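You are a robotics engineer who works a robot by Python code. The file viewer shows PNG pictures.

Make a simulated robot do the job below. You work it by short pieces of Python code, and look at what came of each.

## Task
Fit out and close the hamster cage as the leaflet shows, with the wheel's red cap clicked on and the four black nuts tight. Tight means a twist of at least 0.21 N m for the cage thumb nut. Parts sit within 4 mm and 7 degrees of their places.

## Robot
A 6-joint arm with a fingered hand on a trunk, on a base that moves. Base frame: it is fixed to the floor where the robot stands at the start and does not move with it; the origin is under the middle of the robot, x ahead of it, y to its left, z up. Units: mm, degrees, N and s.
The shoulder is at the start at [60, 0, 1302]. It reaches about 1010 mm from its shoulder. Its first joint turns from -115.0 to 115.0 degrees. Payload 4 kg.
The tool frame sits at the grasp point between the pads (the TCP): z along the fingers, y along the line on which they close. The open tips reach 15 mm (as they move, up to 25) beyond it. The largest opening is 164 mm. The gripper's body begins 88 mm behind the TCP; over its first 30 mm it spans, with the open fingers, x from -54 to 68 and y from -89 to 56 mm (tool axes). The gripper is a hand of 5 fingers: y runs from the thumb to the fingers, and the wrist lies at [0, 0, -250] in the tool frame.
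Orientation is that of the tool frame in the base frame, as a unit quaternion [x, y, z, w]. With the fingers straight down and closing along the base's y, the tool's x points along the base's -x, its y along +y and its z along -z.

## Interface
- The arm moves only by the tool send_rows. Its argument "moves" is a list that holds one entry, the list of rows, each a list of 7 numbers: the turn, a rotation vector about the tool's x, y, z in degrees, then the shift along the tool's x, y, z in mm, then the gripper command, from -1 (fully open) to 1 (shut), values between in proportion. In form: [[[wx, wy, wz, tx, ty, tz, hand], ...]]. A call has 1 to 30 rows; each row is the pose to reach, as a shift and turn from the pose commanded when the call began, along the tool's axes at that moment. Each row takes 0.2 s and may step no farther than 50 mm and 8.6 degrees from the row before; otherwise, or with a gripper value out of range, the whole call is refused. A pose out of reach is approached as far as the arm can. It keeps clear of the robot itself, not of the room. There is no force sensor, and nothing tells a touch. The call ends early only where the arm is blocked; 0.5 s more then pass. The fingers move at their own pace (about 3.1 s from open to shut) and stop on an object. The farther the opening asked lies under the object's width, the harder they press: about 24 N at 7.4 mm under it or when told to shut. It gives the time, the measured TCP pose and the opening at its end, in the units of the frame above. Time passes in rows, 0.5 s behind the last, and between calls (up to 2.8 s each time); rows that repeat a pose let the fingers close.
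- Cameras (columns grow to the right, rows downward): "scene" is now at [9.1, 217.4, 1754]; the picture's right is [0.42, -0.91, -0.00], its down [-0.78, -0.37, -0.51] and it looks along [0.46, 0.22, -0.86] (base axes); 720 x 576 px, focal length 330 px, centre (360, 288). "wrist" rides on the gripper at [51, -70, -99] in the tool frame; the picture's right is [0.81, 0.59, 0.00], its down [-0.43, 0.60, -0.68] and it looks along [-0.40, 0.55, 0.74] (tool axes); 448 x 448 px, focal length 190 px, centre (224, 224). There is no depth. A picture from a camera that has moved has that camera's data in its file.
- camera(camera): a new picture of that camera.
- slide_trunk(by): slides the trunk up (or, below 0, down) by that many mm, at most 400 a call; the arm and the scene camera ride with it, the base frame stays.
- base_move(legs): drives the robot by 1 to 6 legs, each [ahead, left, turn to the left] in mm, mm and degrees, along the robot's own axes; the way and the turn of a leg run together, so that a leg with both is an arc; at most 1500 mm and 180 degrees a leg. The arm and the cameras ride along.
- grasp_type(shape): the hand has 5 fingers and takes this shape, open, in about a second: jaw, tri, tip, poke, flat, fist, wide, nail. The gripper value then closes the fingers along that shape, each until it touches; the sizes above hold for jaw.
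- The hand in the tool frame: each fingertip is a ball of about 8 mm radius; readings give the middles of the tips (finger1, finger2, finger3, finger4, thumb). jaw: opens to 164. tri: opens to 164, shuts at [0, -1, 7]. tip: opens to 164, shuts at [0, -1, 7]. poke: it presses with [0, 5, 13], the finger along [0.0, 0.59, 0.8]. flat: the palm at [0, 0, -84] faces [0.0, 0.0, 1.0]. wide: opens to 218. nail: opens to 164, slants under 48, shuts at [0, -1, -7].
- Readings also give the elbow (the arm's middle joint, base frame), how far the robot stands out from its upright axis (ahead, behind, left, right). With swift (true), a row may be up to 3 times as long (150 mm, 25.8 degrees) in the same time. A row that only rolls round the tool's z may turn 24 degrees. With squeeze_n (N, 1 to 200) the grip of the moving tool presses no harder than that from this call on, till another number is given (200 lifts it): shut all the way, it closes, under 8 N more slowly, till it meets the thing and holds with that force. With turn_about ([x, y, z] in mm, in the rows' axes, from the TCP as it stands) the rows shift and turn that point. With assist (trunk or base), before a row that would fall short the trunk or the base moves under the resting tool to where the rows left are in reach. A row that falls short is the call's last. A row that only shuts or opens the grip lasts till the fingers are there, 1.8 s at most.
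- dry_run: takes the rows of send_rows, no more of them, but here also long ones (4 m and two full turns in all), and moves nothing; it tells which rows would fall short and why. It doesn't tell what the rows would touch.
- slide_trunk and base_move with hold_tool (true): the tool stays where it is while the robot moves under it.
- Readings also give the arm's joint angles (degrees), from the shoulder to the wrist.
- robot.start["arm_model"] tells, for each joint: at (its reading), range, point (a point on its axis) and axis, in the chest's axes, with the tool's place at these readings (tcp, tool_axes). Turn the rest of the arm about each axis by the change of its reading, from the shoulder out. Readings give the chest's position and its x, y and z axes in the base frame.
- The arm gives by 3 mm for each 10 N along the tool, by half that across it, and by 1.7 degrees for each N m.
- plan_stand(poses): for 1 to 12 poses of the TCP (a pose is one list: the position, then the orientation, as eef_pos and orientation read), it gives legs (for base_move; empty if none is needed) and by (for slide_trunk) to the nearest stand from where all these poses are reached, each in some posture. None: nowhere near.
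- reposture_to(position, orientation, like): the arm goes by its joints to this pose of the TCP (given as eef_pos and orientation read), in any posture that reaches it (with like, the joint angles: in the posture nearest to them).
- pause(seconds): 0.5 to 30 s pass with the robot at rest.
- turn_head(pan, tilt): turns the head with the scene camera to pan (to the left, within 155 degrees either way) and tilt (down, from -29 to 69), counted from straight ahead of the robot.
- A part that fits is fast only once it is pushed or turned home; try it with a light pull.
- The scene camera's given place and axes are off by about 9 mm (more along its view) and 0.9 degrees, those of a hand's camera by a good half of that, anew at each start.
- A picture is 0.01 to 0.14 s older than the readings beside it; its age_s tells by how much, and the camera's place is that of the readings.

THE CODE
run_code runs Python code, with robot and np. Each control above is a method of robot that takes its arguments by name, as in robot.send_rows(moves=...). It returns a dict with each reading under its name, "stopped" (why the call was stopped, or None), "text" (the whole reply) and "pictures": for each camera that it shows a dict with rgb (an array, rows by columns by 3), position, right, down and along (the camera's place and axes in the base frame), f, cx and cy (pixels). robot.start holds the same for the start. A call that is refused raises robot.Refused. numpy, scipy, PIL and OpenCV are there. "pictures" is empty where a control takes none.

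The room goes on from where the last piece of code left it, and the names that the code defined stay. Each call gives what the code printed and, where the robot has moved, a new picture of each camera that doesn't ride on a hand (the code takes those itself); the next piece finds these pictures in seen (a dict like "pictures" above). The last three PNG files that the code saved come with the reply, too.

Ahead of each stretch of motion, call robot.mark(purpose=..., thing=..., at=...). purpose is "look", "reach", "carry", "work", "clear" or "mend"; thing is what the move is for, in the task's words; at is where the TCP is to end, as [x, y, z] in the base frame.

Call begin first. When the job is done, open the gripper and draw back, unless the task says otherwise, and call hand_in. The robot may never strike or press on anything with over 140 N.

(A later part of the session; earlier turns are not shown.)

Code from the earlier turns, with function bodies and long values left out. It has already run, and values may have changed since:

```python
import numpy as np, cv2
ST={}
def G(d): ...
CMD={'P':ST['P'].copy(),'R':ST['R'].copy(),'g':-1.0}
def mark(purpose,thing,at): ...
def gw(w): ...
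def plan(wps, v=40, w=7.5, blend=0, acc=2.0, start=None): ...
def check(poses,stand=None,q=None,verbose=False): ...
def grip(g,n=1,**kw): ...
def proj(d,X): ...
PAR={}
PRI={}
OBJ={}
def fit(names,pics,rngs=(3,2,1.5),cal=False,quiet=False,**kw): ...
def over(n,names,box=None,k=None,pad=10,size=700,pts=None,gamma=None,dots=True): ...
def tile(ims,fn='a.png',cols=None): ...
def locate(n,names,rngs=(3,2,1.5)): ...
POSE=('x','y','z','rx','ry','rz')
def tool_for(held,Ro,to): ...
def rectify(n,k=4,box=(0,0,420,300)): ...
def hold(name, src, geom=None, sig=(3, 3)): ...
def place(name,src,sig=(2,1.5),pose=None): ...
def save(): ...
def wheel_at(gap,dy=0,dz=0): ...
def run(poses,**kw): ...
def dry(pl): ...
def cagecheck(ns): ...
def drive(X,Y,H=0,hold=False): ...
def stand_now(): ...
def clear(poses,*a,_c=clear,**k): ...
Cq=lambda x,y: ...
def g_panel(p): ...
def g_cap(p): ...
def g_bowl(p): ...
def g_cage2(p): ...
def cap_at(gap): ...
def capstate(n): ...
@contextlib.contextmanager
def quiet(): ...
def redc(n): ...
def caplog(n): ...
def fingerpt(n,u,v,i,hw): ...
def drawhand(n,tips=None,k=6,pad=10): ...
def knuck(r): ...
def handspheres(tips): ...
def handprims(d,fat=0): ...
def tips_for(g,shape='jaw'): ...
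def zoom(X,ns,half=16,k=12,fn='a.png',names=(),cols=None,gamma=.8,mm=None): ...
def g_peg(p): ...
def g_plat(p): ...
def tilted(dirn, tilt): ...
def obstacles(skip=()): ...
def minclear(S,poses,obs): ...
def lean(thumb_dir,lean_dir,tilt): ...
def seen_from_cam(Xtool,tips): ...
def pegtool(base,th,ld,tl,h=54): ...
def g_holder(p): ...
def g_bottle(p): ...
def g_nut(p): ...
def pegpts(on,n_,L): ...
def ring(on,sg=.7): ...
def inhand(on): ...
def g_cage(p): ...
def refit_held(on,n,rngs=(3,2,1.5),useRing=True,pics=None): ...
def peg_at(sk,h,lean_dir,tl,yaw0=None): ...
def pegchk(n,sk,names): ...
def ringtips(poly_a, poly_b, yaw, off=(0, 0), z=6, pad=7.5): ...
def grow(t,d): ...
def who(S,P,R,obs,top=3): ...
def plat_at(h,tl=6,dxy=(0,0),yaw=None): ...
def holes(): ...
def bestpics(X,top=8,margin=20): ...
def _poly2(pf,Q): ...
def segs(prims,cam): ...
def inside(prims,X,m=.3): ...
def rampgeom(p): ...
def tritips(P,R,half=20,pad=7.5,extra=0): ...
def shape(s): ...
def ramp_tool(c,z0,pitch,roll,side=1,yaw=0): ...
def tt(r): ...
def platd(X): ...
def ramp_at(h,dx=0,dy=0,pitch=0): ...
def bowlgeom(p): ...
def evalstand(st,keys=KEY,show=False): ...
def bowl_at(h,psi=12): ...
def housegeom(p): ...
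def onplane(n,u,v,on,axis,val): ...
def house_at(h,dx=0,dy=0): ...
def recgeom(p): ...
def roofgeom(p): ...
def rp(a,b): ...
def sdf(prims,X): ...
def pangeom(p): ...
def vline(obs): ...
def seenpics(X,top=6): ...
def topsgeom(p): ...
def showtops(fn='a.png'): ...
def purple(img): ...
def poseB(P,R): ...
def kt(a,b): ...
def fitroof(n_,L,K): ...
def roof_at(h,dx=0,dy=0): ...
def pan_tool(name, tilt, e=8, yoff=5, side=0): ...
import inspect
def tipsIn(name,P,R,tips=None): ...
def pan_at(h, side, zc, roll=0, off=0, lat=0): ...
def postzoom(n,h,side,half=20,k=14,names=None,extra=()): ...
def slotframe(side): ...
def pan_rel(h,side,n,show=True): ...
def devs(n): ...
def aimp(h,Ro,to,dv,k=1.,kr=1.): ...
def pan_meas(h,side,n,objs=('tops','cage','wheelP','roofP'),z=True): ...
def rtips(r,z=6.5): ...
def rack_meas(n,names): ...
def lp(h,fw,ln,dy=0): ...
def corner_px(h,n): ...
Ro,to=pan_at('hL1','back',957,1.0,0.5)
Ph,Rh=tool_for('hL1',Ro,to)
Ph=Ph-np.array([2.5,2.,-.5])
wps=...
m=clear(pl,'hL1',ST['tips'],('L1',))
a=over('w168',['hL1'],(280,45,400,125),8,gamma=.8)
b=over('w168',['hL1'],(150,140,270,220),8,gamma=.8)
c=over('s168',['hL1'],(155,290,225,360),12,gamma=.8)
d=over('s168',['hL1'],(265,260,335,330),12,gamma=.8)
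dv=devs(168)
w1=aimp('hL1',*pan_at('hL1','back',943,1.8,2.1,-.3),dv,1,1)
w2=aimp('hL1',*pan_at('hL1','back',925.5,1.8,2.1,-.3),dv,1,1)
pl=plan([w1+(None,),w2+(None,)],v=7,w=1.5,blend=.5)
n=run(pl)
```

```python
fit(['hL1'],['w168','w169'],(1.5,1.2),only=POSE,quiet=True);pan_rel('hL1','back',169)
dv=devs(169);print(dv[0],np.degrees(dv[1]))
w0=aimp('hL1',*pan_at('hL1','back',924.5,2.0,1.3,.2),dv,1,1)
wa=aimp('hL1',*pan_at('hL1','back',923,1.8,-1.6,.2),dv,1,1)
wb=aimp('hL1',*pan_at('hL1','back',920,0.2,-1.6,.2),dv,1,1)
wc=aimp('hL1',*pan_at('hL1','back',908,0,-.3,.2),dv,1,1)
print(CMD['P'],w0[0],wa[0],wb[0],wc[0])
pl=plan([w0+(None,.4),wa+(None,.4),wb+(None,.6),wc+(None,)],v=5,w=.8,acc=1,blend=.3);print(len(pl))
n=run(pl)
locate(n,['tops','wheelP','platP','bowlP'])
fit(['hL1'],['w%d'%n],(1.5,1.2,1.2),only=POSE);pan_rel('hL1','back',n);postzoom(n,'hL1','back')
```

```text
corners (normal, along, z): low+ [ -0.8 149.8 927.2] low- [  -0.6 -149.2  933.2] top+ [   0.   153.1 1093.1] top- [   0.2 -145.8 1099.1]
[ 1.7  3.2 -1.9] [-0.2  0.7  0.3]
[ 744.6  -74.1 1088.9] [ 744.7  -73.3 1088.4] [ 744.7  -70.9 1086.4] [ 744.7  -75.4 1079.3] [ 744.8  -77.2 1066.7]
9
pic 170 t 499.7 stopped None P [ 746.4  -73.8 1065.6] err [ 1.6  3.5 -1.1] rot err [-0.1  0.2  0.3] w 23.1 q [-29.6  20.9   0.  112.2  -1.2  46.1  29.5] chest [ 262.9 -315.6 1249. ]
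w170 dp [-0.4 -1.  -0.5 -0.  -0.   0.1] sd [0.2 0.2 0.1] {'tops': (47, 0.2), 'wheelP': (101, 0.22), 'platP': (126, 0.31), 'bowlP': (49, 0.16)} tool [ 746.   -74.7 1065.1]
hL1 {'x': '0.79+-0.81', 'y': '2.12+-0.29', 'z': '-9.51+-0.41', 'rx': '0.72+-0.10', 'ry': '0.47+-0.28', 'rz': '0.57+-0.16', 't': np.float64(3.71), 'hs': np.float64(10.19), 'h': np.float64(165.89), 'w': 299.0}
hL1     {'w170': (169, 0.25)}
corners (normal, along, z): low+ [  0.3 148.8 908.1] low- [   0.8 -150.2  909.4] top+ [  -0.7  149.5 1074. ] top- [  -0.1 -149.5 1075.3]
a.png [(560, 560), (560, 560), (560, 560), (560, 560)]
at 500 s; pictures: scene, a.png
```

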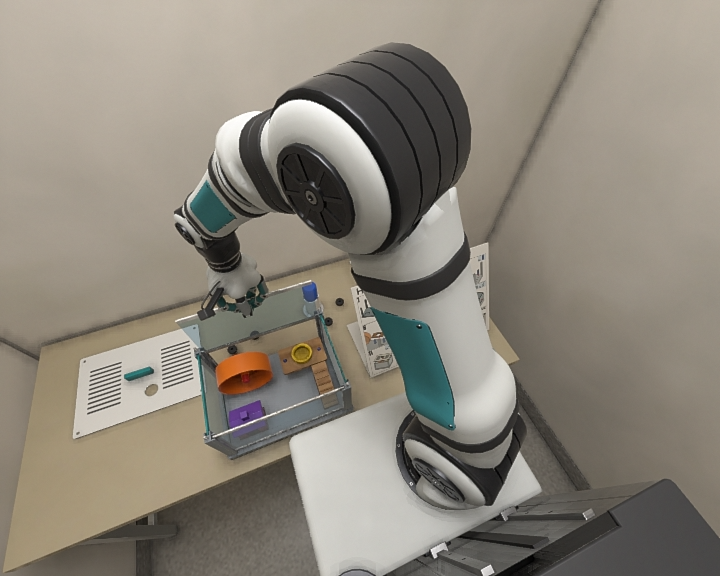

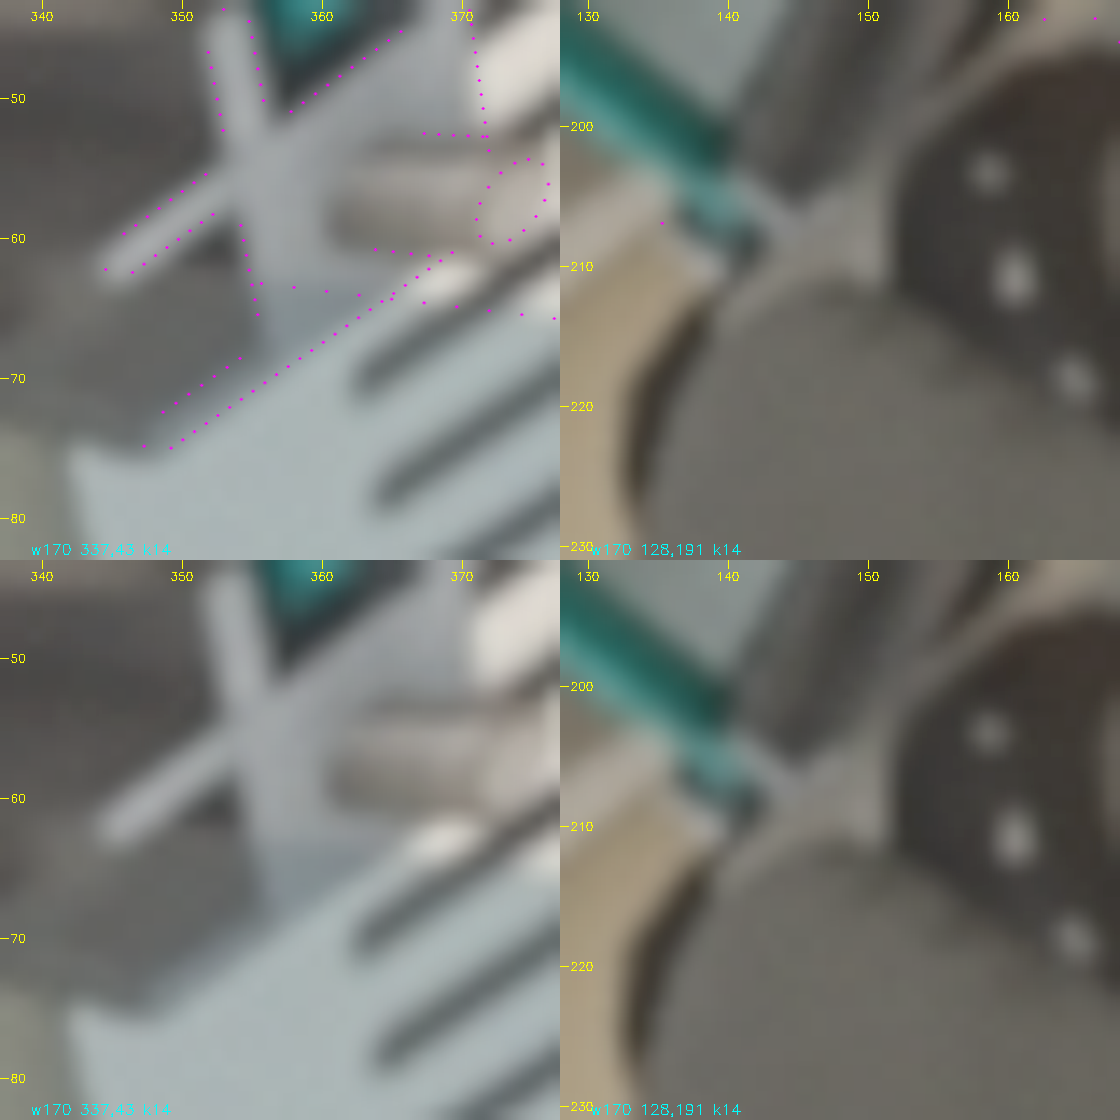

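```python
dv=devs(170);print(dv[0],np.degrees(dv[1]))
wa=aimp('hL1',*pan_at('hL1','back',775,0,.3),dv,.85,1)
wb=aimp('hL1',*pan_at('hL1','back',761.5,0,.3),dv,.85,1)
print(CMD['P'],wa[0],wb[0])
pl=plan([wa+(None,),wb+(None,.35)],v=18,w=1.,acc=2,blend=.5);print(len(pl));ok=dry(pl);check(pl)
m=clear(pl,None,rtips(30),('L1',))
if m>10 and ok:
    n=run(pl)
    print(ST['tips'])
    locate(n,['wheelP','platP','bowlP'])
    pan_rel('hL1','back',n)
    a=over('w%d'%n,['hL1','tops'],(60,0,448,300),2.6,gamma=.8);tile([a],'a.png')
```

```text
[ 1.2  2.5 -1.7] [-0.2  0.2  0.3]
[ 744.8  -77.2 1066.7] [745.3 -77.1 932.8] [745.3 -77.1 919.3]
12
dry: ['every row is in reach']
12 rows; max err 0.0 qmin [-29.2  21.1 112.1  -1.1  28.7  29.2] qmax [-29.   38.4 113.5  -0.9  45.2  29.4] max step 2.245607425812679 end [-29.   38.4 112.1  -0.9  28.7  29.3]
clear: wheelP/f1 16.5@11
pic 171 t 505.8 stopped None P [747.3 -74.4 921. ] err [2.  2.7 1.8] rot err [-0.3  0.4  0.3] w 23.0 q [-29.3  38.3   0.  111.5  -1.   29.8  29.3] chest [ 262.3 -315.6 1249.2]
[[  6.9  -5.7   1. ]
 [  6.5  10.6   2.6]
 [ -6.3   9.8   1.5]
 [ -6.9  -4.6   0.8]
 [  0.1 -12.4   2.2]]
w171 dp [-0.4 -0.5  0.3 -0.1  0.   0.1] sd [0.  0.1 0.1] {'wheelP': (172, 0.24), 'platP': (155, 0.35), 'bowlP': (81, 0.39)} tool [746.9 -74.9 921.3]
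corners (normal, along, z): low+ [ -0.3 148.6 764.3] low- [   0.3 -150.4  765.6] top+ [  0.3 149.3 930.2] top- [   0.9 -149.7  931.5]
a.png [(1008, 780)]
at 506 s; pictures: scene, a.png
```

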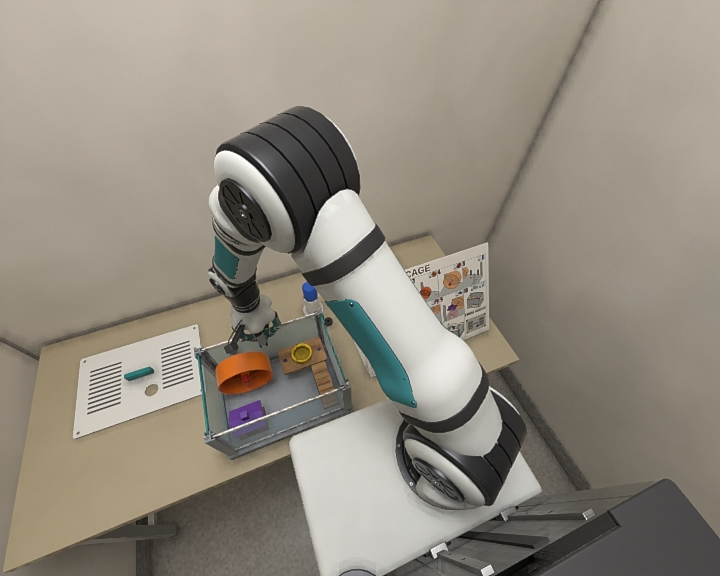

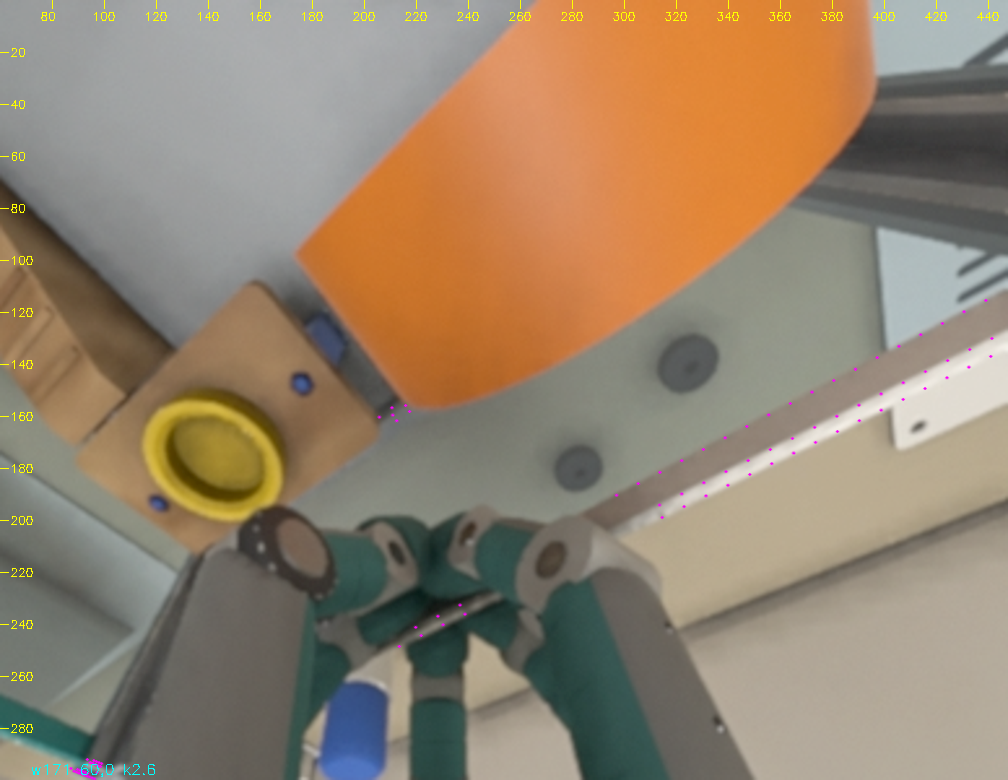

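```python
mark('clear','last long wall panel',CMD['P']+[0,0,80])
n=grip(gw(44),1)
print(ST['tips'])
place('L1P','hL1',pose=pan_at('hL1','back',763,0,0))
OBJ['L1P'].pics=[n,999]
locate(n,['wheelP','platP','bowlP'])
locate('s%d'%n,['cage','lid','tops'])
a=over('w%d'%n,['L1P','tops'],(60,30,448,330),2.4,gamma=.8);b=over('s%d'%n,['L2P','S2P','S1P','L1P'],(185,300,365,470),5.4,gamma=.8);tile([a,b],'a.png',2)
save()
```

```text
pic 172 t 508.1 stopped None P [747.1 -75.6 918.1] err [ 1.8  1.5 -1.1] rot err [-0.3  0.6  0.3] w 43.9 q [-29.2  38.6   0.  111.6  -1.   29.6  29.2] chest [ 263.1 -315.5 1249. ]
[[ 27.6  -8.9   7. ]
 [ 18.5  23.4   7.2]
 [-18.   25.1   7.6]
 [-28.3  -9.6   7.6]
 [  0.1 -30.3   6.6]]
w172 dp [-0.8 -0.4  0.1 -0.1  0.   0.1] sd [0.  0.1 0.1] {'wheelP': (174, 0.23), 'platP': (134, 0.33), 'bowlP': (55, 0.45)} tool [746.3 -76.1 918.2]
s172 dp [ 0.5 -0.3 -0.6 -0.   0.   0. ] sd [0.5 0.5 0.6] {'cage': (171, 0.2), 'lid': (117, 0.12), 'tops': (31, 0.25)} tool [746.3 -76.1 918.2]
a.png [(931, 720), (972, 918)]
at 508 s; pictures: scene, a.png
```

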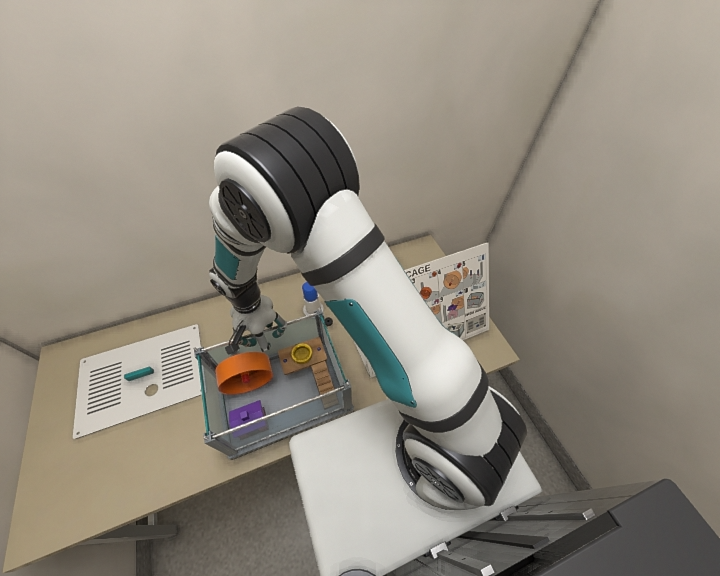

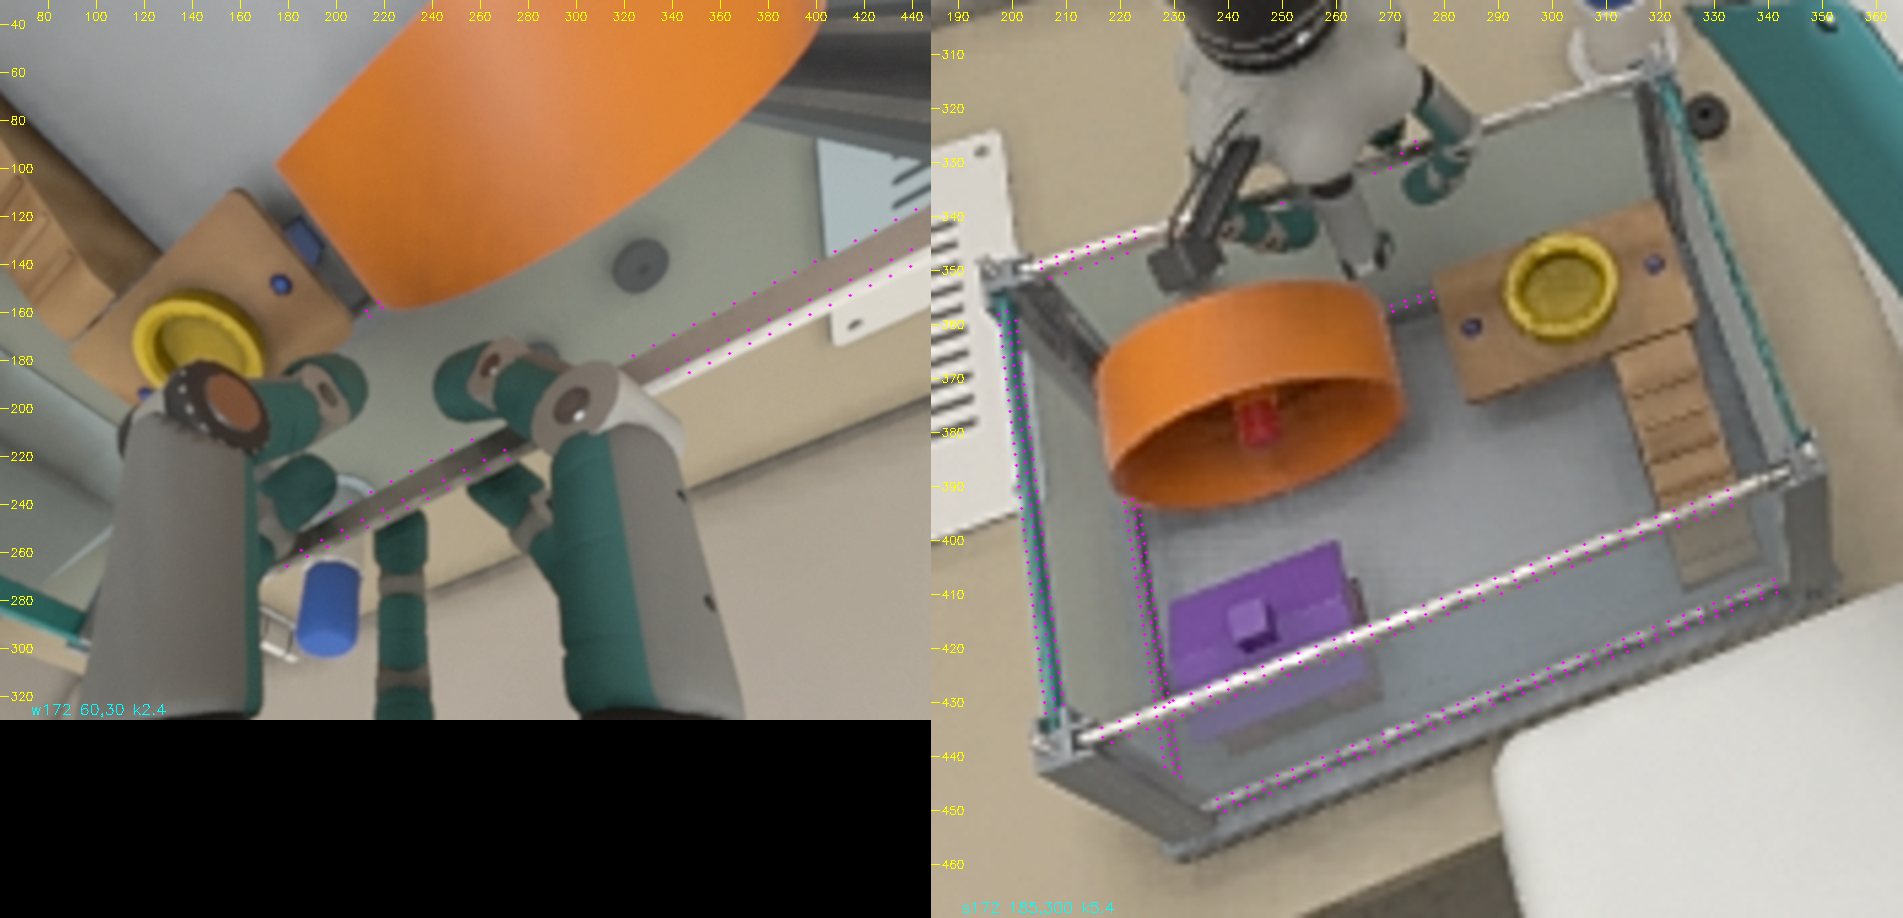

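```python
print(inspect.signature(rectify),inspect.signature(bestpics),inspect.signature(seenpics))
for nm in ('lid','nut0','nut1','nut2','nut3','bottle','holder'):
    o=OBJ[nm];print(nm,{k:round(float(PAR[v]),2) for k,v in o.keys.items()},o.pics)
print(bestpics(np.array([836.7,301,760])))
print(bestpics(np.array([823.5,40.5,750])))
print(bestpics(np.array([816,-263,750])))
print(bestpics(np.array([883.8,-231.7,830])))
print(bestpics(np.array([610,-400,780])))
```

```text
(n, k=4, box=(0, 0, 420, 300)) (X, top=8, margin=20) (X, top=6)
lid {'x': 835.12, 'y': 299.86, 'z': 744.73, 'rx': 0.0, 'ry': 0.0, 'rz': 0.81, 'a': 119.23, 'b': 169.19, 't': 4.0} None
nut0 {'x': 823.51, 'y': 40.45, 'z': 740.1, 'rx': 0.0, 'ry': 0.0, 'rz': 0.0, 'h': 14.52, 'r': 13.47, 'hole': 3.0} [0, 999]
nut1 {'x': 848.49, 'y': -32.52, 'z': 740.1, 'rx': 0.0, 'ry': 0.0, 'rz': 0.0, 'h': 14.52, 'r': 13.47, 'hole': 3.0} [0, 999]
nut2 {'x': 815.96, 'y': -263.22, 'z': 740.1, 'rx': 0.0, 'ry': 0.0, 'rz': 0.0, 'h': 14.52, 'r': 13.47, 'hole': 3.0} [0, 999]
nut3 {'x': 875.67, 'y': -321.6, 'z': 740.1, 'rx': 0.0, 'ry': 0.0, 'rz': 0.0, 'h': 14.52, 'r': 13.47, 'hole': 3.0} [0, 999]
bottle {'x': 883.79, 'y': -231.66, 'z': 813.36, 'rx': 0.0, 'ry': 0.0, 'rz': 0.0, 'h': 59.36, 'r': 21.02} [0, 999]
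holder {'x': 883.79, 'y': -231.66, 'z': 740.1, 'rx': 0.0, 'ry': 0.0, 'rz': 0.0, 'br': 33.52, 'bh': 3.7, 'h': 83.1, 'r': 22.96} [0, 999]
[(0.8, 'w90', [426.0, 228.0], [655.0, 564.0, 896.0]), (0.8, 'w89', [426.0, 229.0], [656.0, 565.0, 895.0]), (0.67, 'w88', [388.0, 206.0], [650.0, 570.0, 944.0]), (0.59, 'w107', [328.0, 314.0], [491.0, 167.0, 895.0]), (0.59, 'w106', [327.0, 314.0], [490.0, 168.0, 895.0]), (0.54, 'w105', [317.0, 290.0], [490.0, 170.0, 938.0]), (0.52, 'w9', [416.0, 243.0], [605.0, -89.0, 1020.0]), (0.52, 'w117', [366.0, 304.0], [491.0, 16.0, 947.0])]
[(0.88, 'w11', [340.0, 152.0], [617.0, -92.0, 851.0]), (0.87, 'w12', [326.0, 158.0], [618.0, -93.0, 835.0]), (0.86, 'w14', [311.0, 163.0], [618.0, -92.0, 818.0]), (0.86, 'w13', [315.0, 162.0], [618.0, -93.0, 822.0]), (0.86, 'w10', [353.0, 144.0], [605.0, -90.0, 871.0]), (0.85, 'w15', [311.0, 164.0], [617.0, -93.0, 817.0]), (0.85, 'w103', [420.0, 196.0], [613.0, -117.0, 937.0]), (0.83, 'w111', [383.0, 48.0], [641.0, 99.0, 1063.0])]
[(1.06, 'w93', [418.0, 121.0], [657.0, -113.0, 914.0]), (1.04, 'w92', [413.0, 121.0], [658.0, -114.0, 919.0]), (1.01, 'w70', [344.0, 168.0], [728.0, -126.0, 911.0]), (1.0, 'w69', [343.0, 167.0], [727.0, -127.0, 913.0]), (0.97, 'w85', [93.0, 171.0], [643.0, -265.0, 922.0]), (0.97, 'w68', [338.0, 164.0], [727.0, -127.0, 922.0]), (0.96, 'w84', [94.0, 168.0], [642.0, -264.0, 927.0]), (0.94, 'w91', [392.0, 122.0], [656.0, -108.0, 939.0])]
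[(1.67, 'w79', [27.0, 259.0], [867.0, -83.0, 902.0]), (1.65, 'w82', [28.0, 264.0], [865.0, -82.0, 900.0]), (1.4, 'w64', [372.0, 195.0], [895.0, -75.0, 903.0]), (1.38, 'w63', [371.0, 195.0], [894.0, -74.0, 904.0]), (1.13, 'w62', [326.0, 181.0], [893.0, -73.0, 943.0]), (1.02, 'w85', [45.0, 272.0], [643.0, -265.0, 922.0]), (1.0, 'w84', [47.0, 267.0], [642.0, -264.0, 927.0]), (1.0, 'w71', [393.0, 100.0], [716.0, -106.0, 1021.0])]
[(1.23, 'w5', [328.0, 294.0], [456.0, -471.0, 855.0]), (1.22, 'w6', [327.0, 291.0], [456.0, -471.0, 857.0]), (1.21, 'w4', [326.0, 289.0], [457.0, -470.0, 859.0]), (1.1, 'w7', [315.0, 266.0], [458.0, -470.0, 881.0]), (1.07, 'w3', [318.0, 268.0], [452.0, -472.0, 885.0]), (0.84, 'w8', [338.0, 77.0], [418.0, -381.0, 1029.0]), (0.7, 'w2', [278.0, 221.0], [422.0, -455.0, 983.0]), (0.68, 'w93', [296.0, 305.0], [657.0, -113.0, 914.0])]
at 508 s; pictures: none, as the robot has not moved
```

```python
from PIL import Image
ims=[]
for k in (5,2,8):
    try:
        r=rectify('w%d'%k,k=3) 
        ims.append(r)
    except Exception as e: print(k,e)
print([type(i) for i in ims])
tile(ims[:2],'b.png',1)
zoom(np.array([816,-263.2,748]),['w93','w70','w85','w152'],half=20,k=12,fn='c.png',cols=4)
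ims=[over('w90',[],(330,150,448,330),5,gamma=1.2,dots=False),over('w168',[],(340,0,448,150),6,gamma=1.2,dots=False),over('w62',[],(280,120,380,260),6,gamma=1.,dots=False)]
tile(ims,'a.png',3)
```

```text
[<class 'numpy.ndarray'>, <class 'numpy.ndarray'>, <class 'numpy.ndarray'>]
b.png [(1260, 900), (1260, 900)]
c.png [(480, 480), (480, 480), (480, 480), (480, 480)]
a.png [(590, 900), (648, 900), (600, 840)]
at 508 s; pictures: b.png, c.png, a.png
```

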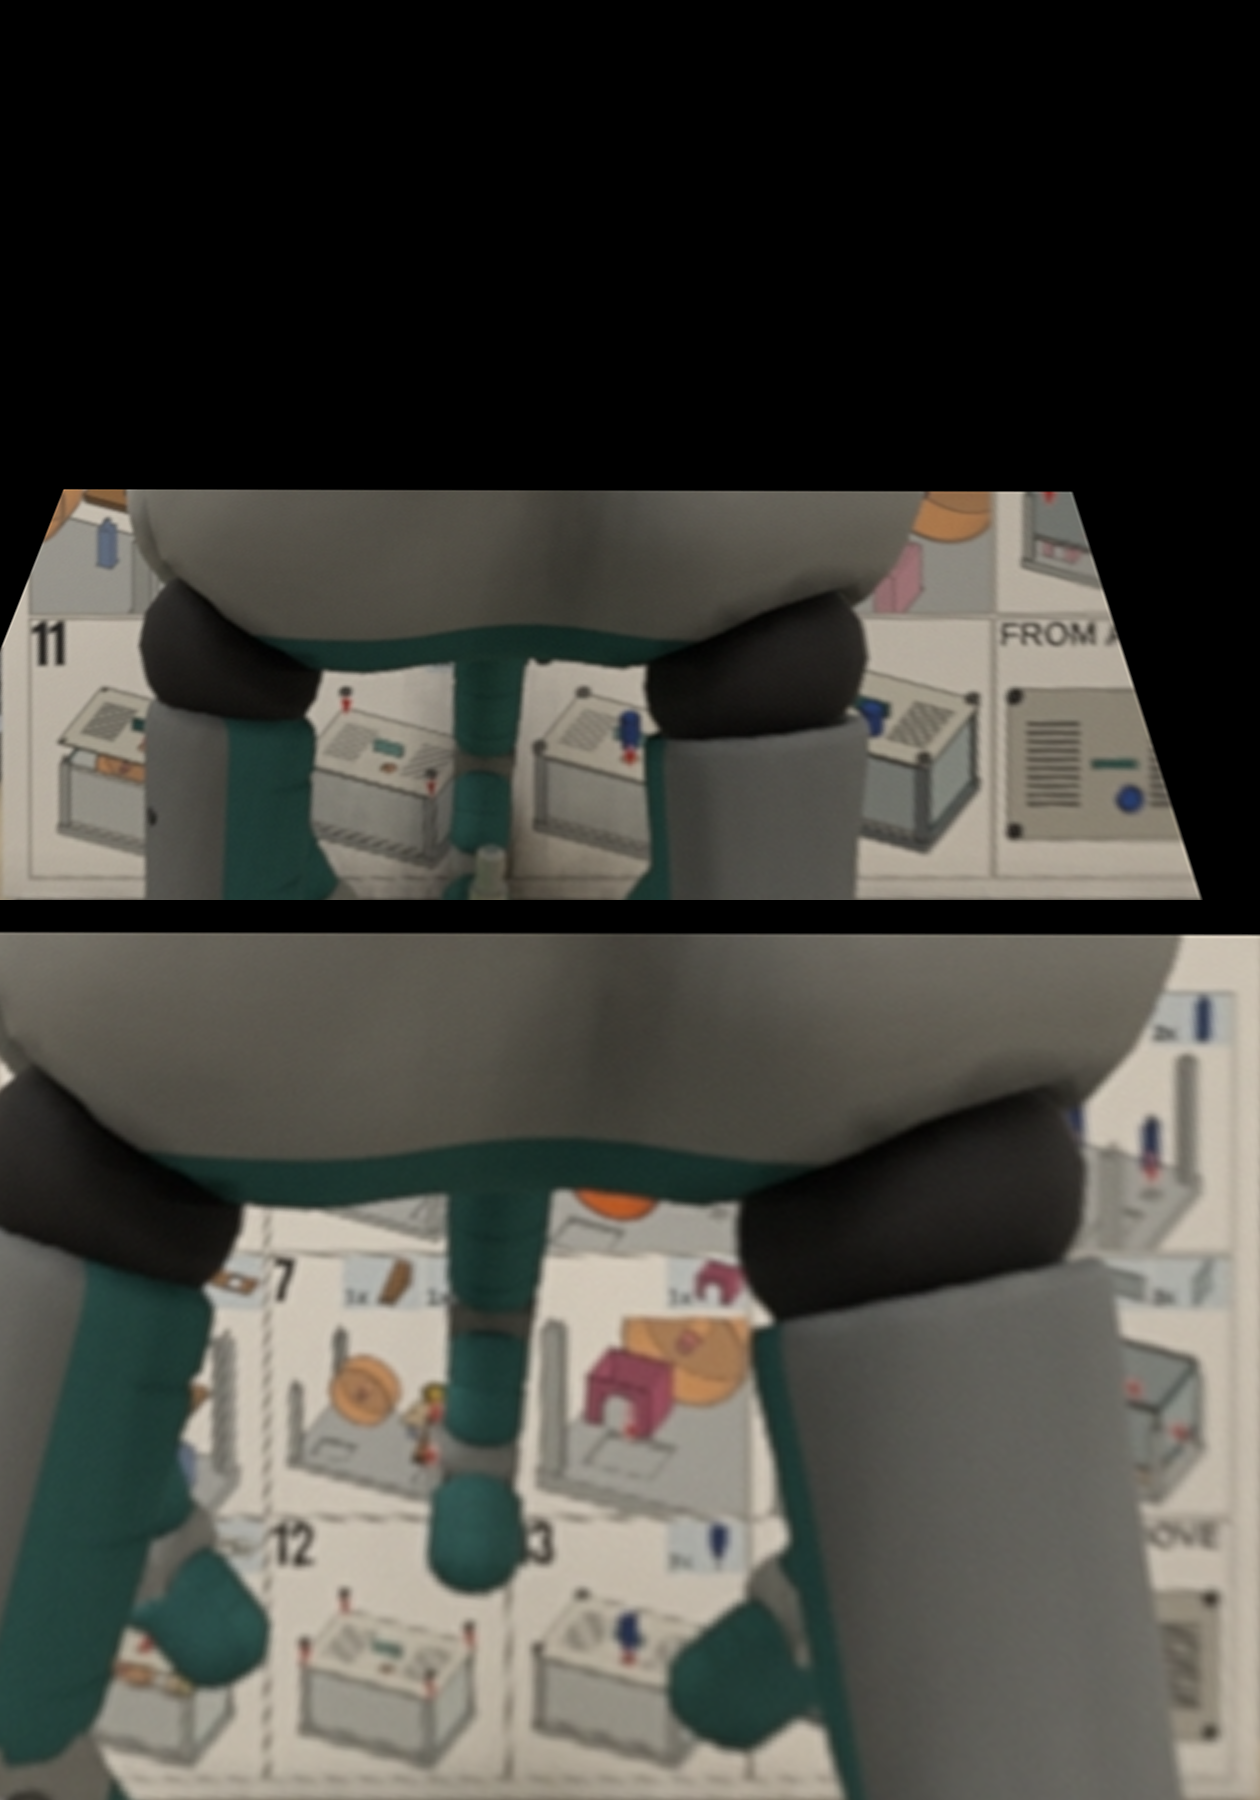

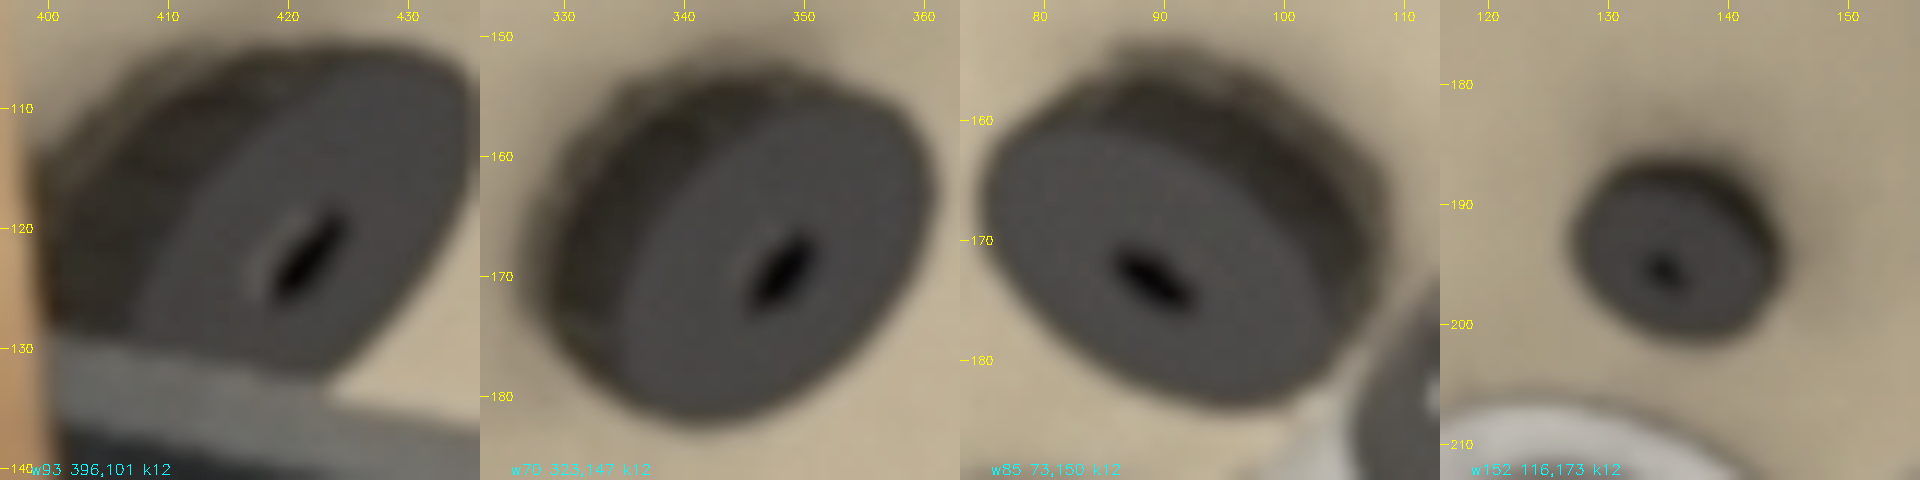

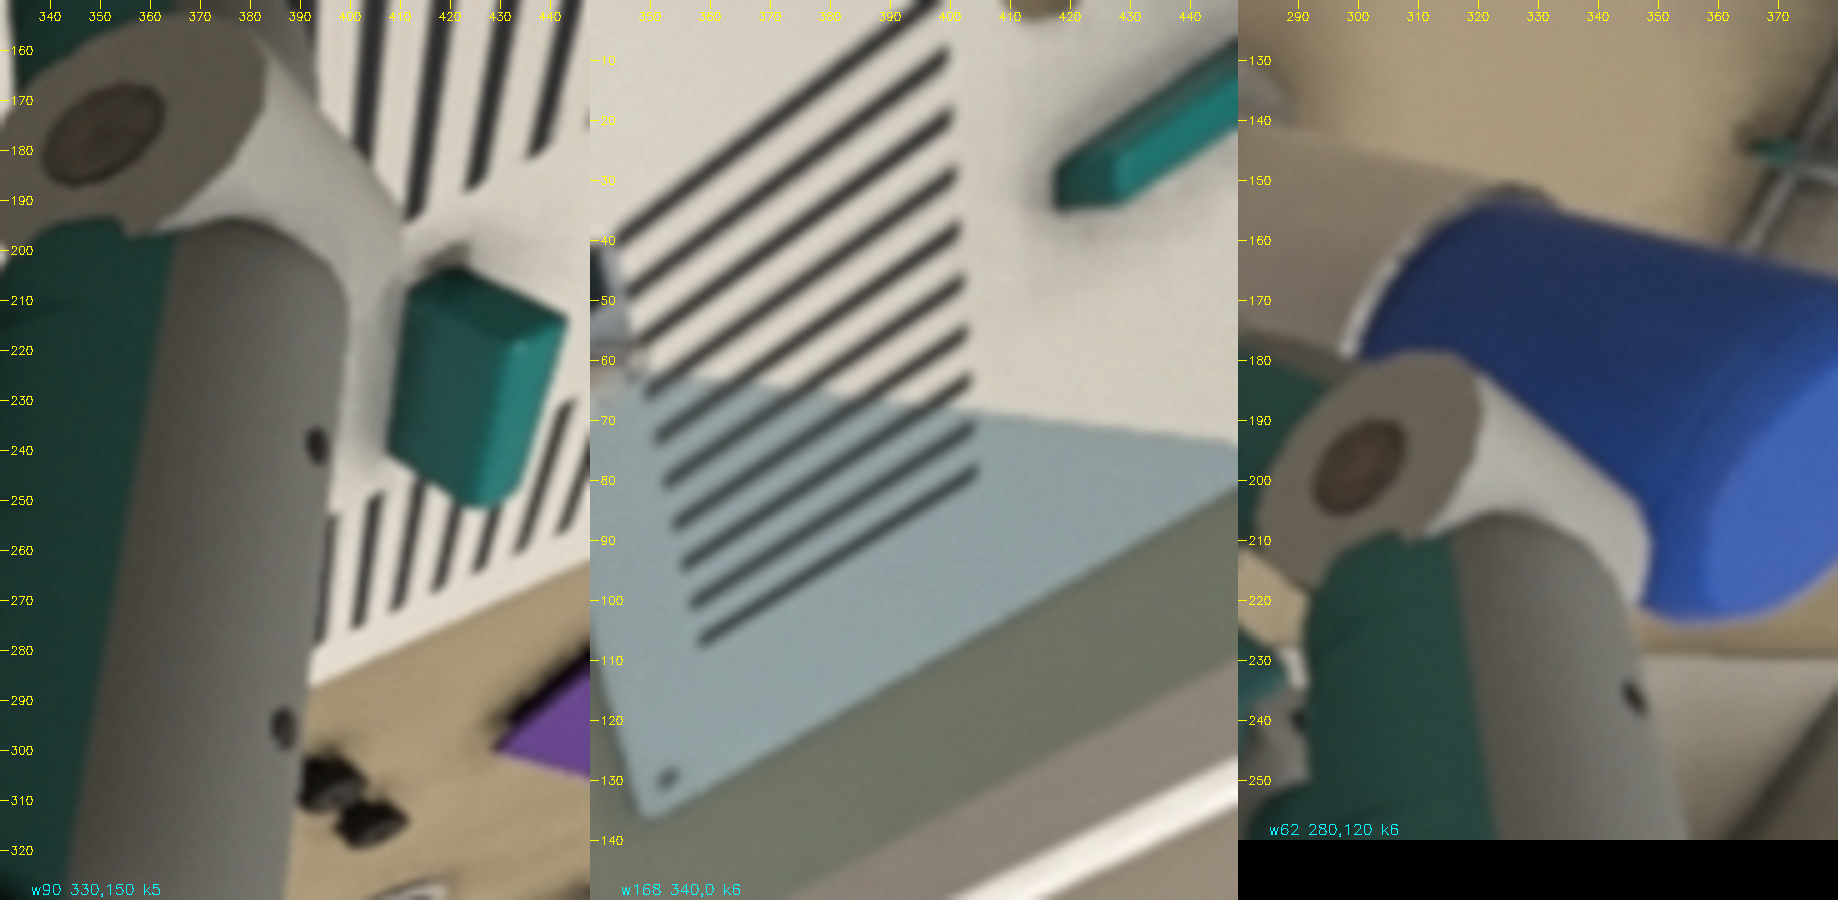

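```python
import cv2
def flat(n,obj,z=0,ext=(135,185),k=3,ctr=(0,0)):
    Ro,to=OBJ[obj].pose(G(n));xs=np.arange(ext[0],-ext[0],-1/k)+ctr[0];ys=np.arange(ext[1],-ext[1],-1/k)+ctr[1]
    Xg,Yg=np.meshgrid(xs,ys,indexing='ij');L=np.stack([Xg,Yg,np.full_like(Xg,z)],-1).reshape(-1,3)
    uv=proj(n,L@Ro.T+to).reshape(len(xs),len(ys),2).astype(np.float32)
    im=cv2.remap(G(n)['rgb'],uv[...,0],uv[...,1],cv2.INTER_CUBIC)
    im=im.copy()
    for v in range(-200,201,20):
        j=int((ext[1]+ctr[1]-v)*k);i=int((ext[0]+ctr[0]-v)*k)
        if 0<=j<im.shape[1]: cv2.line(im,(j,0),(j,8),(255,255,0),1);cv2.putText(im,str(v),(j-10,20),0,.35,(255,255,0),1)
        if 0<=i<im.shape[0]: cv2.line(im,(0,i),(8,i),(255,255,0),1);cv2.putText(im,str(v),(10,i+4),0,.35,(255,255,0),1)
    return im
ims=[flat(k,'lid',0,k=2.6) for k in ('s172','w168','w159','w88')]
tile(ims,'a.png',2)
class PP: pass
p=PP();p.a=119;p.b=169;p.t=4
import fitlib
```

```text
a.png [(963, 703), (963, 703), (963, 703), (963, 703)]
at 508 s; pictures: a.png
```

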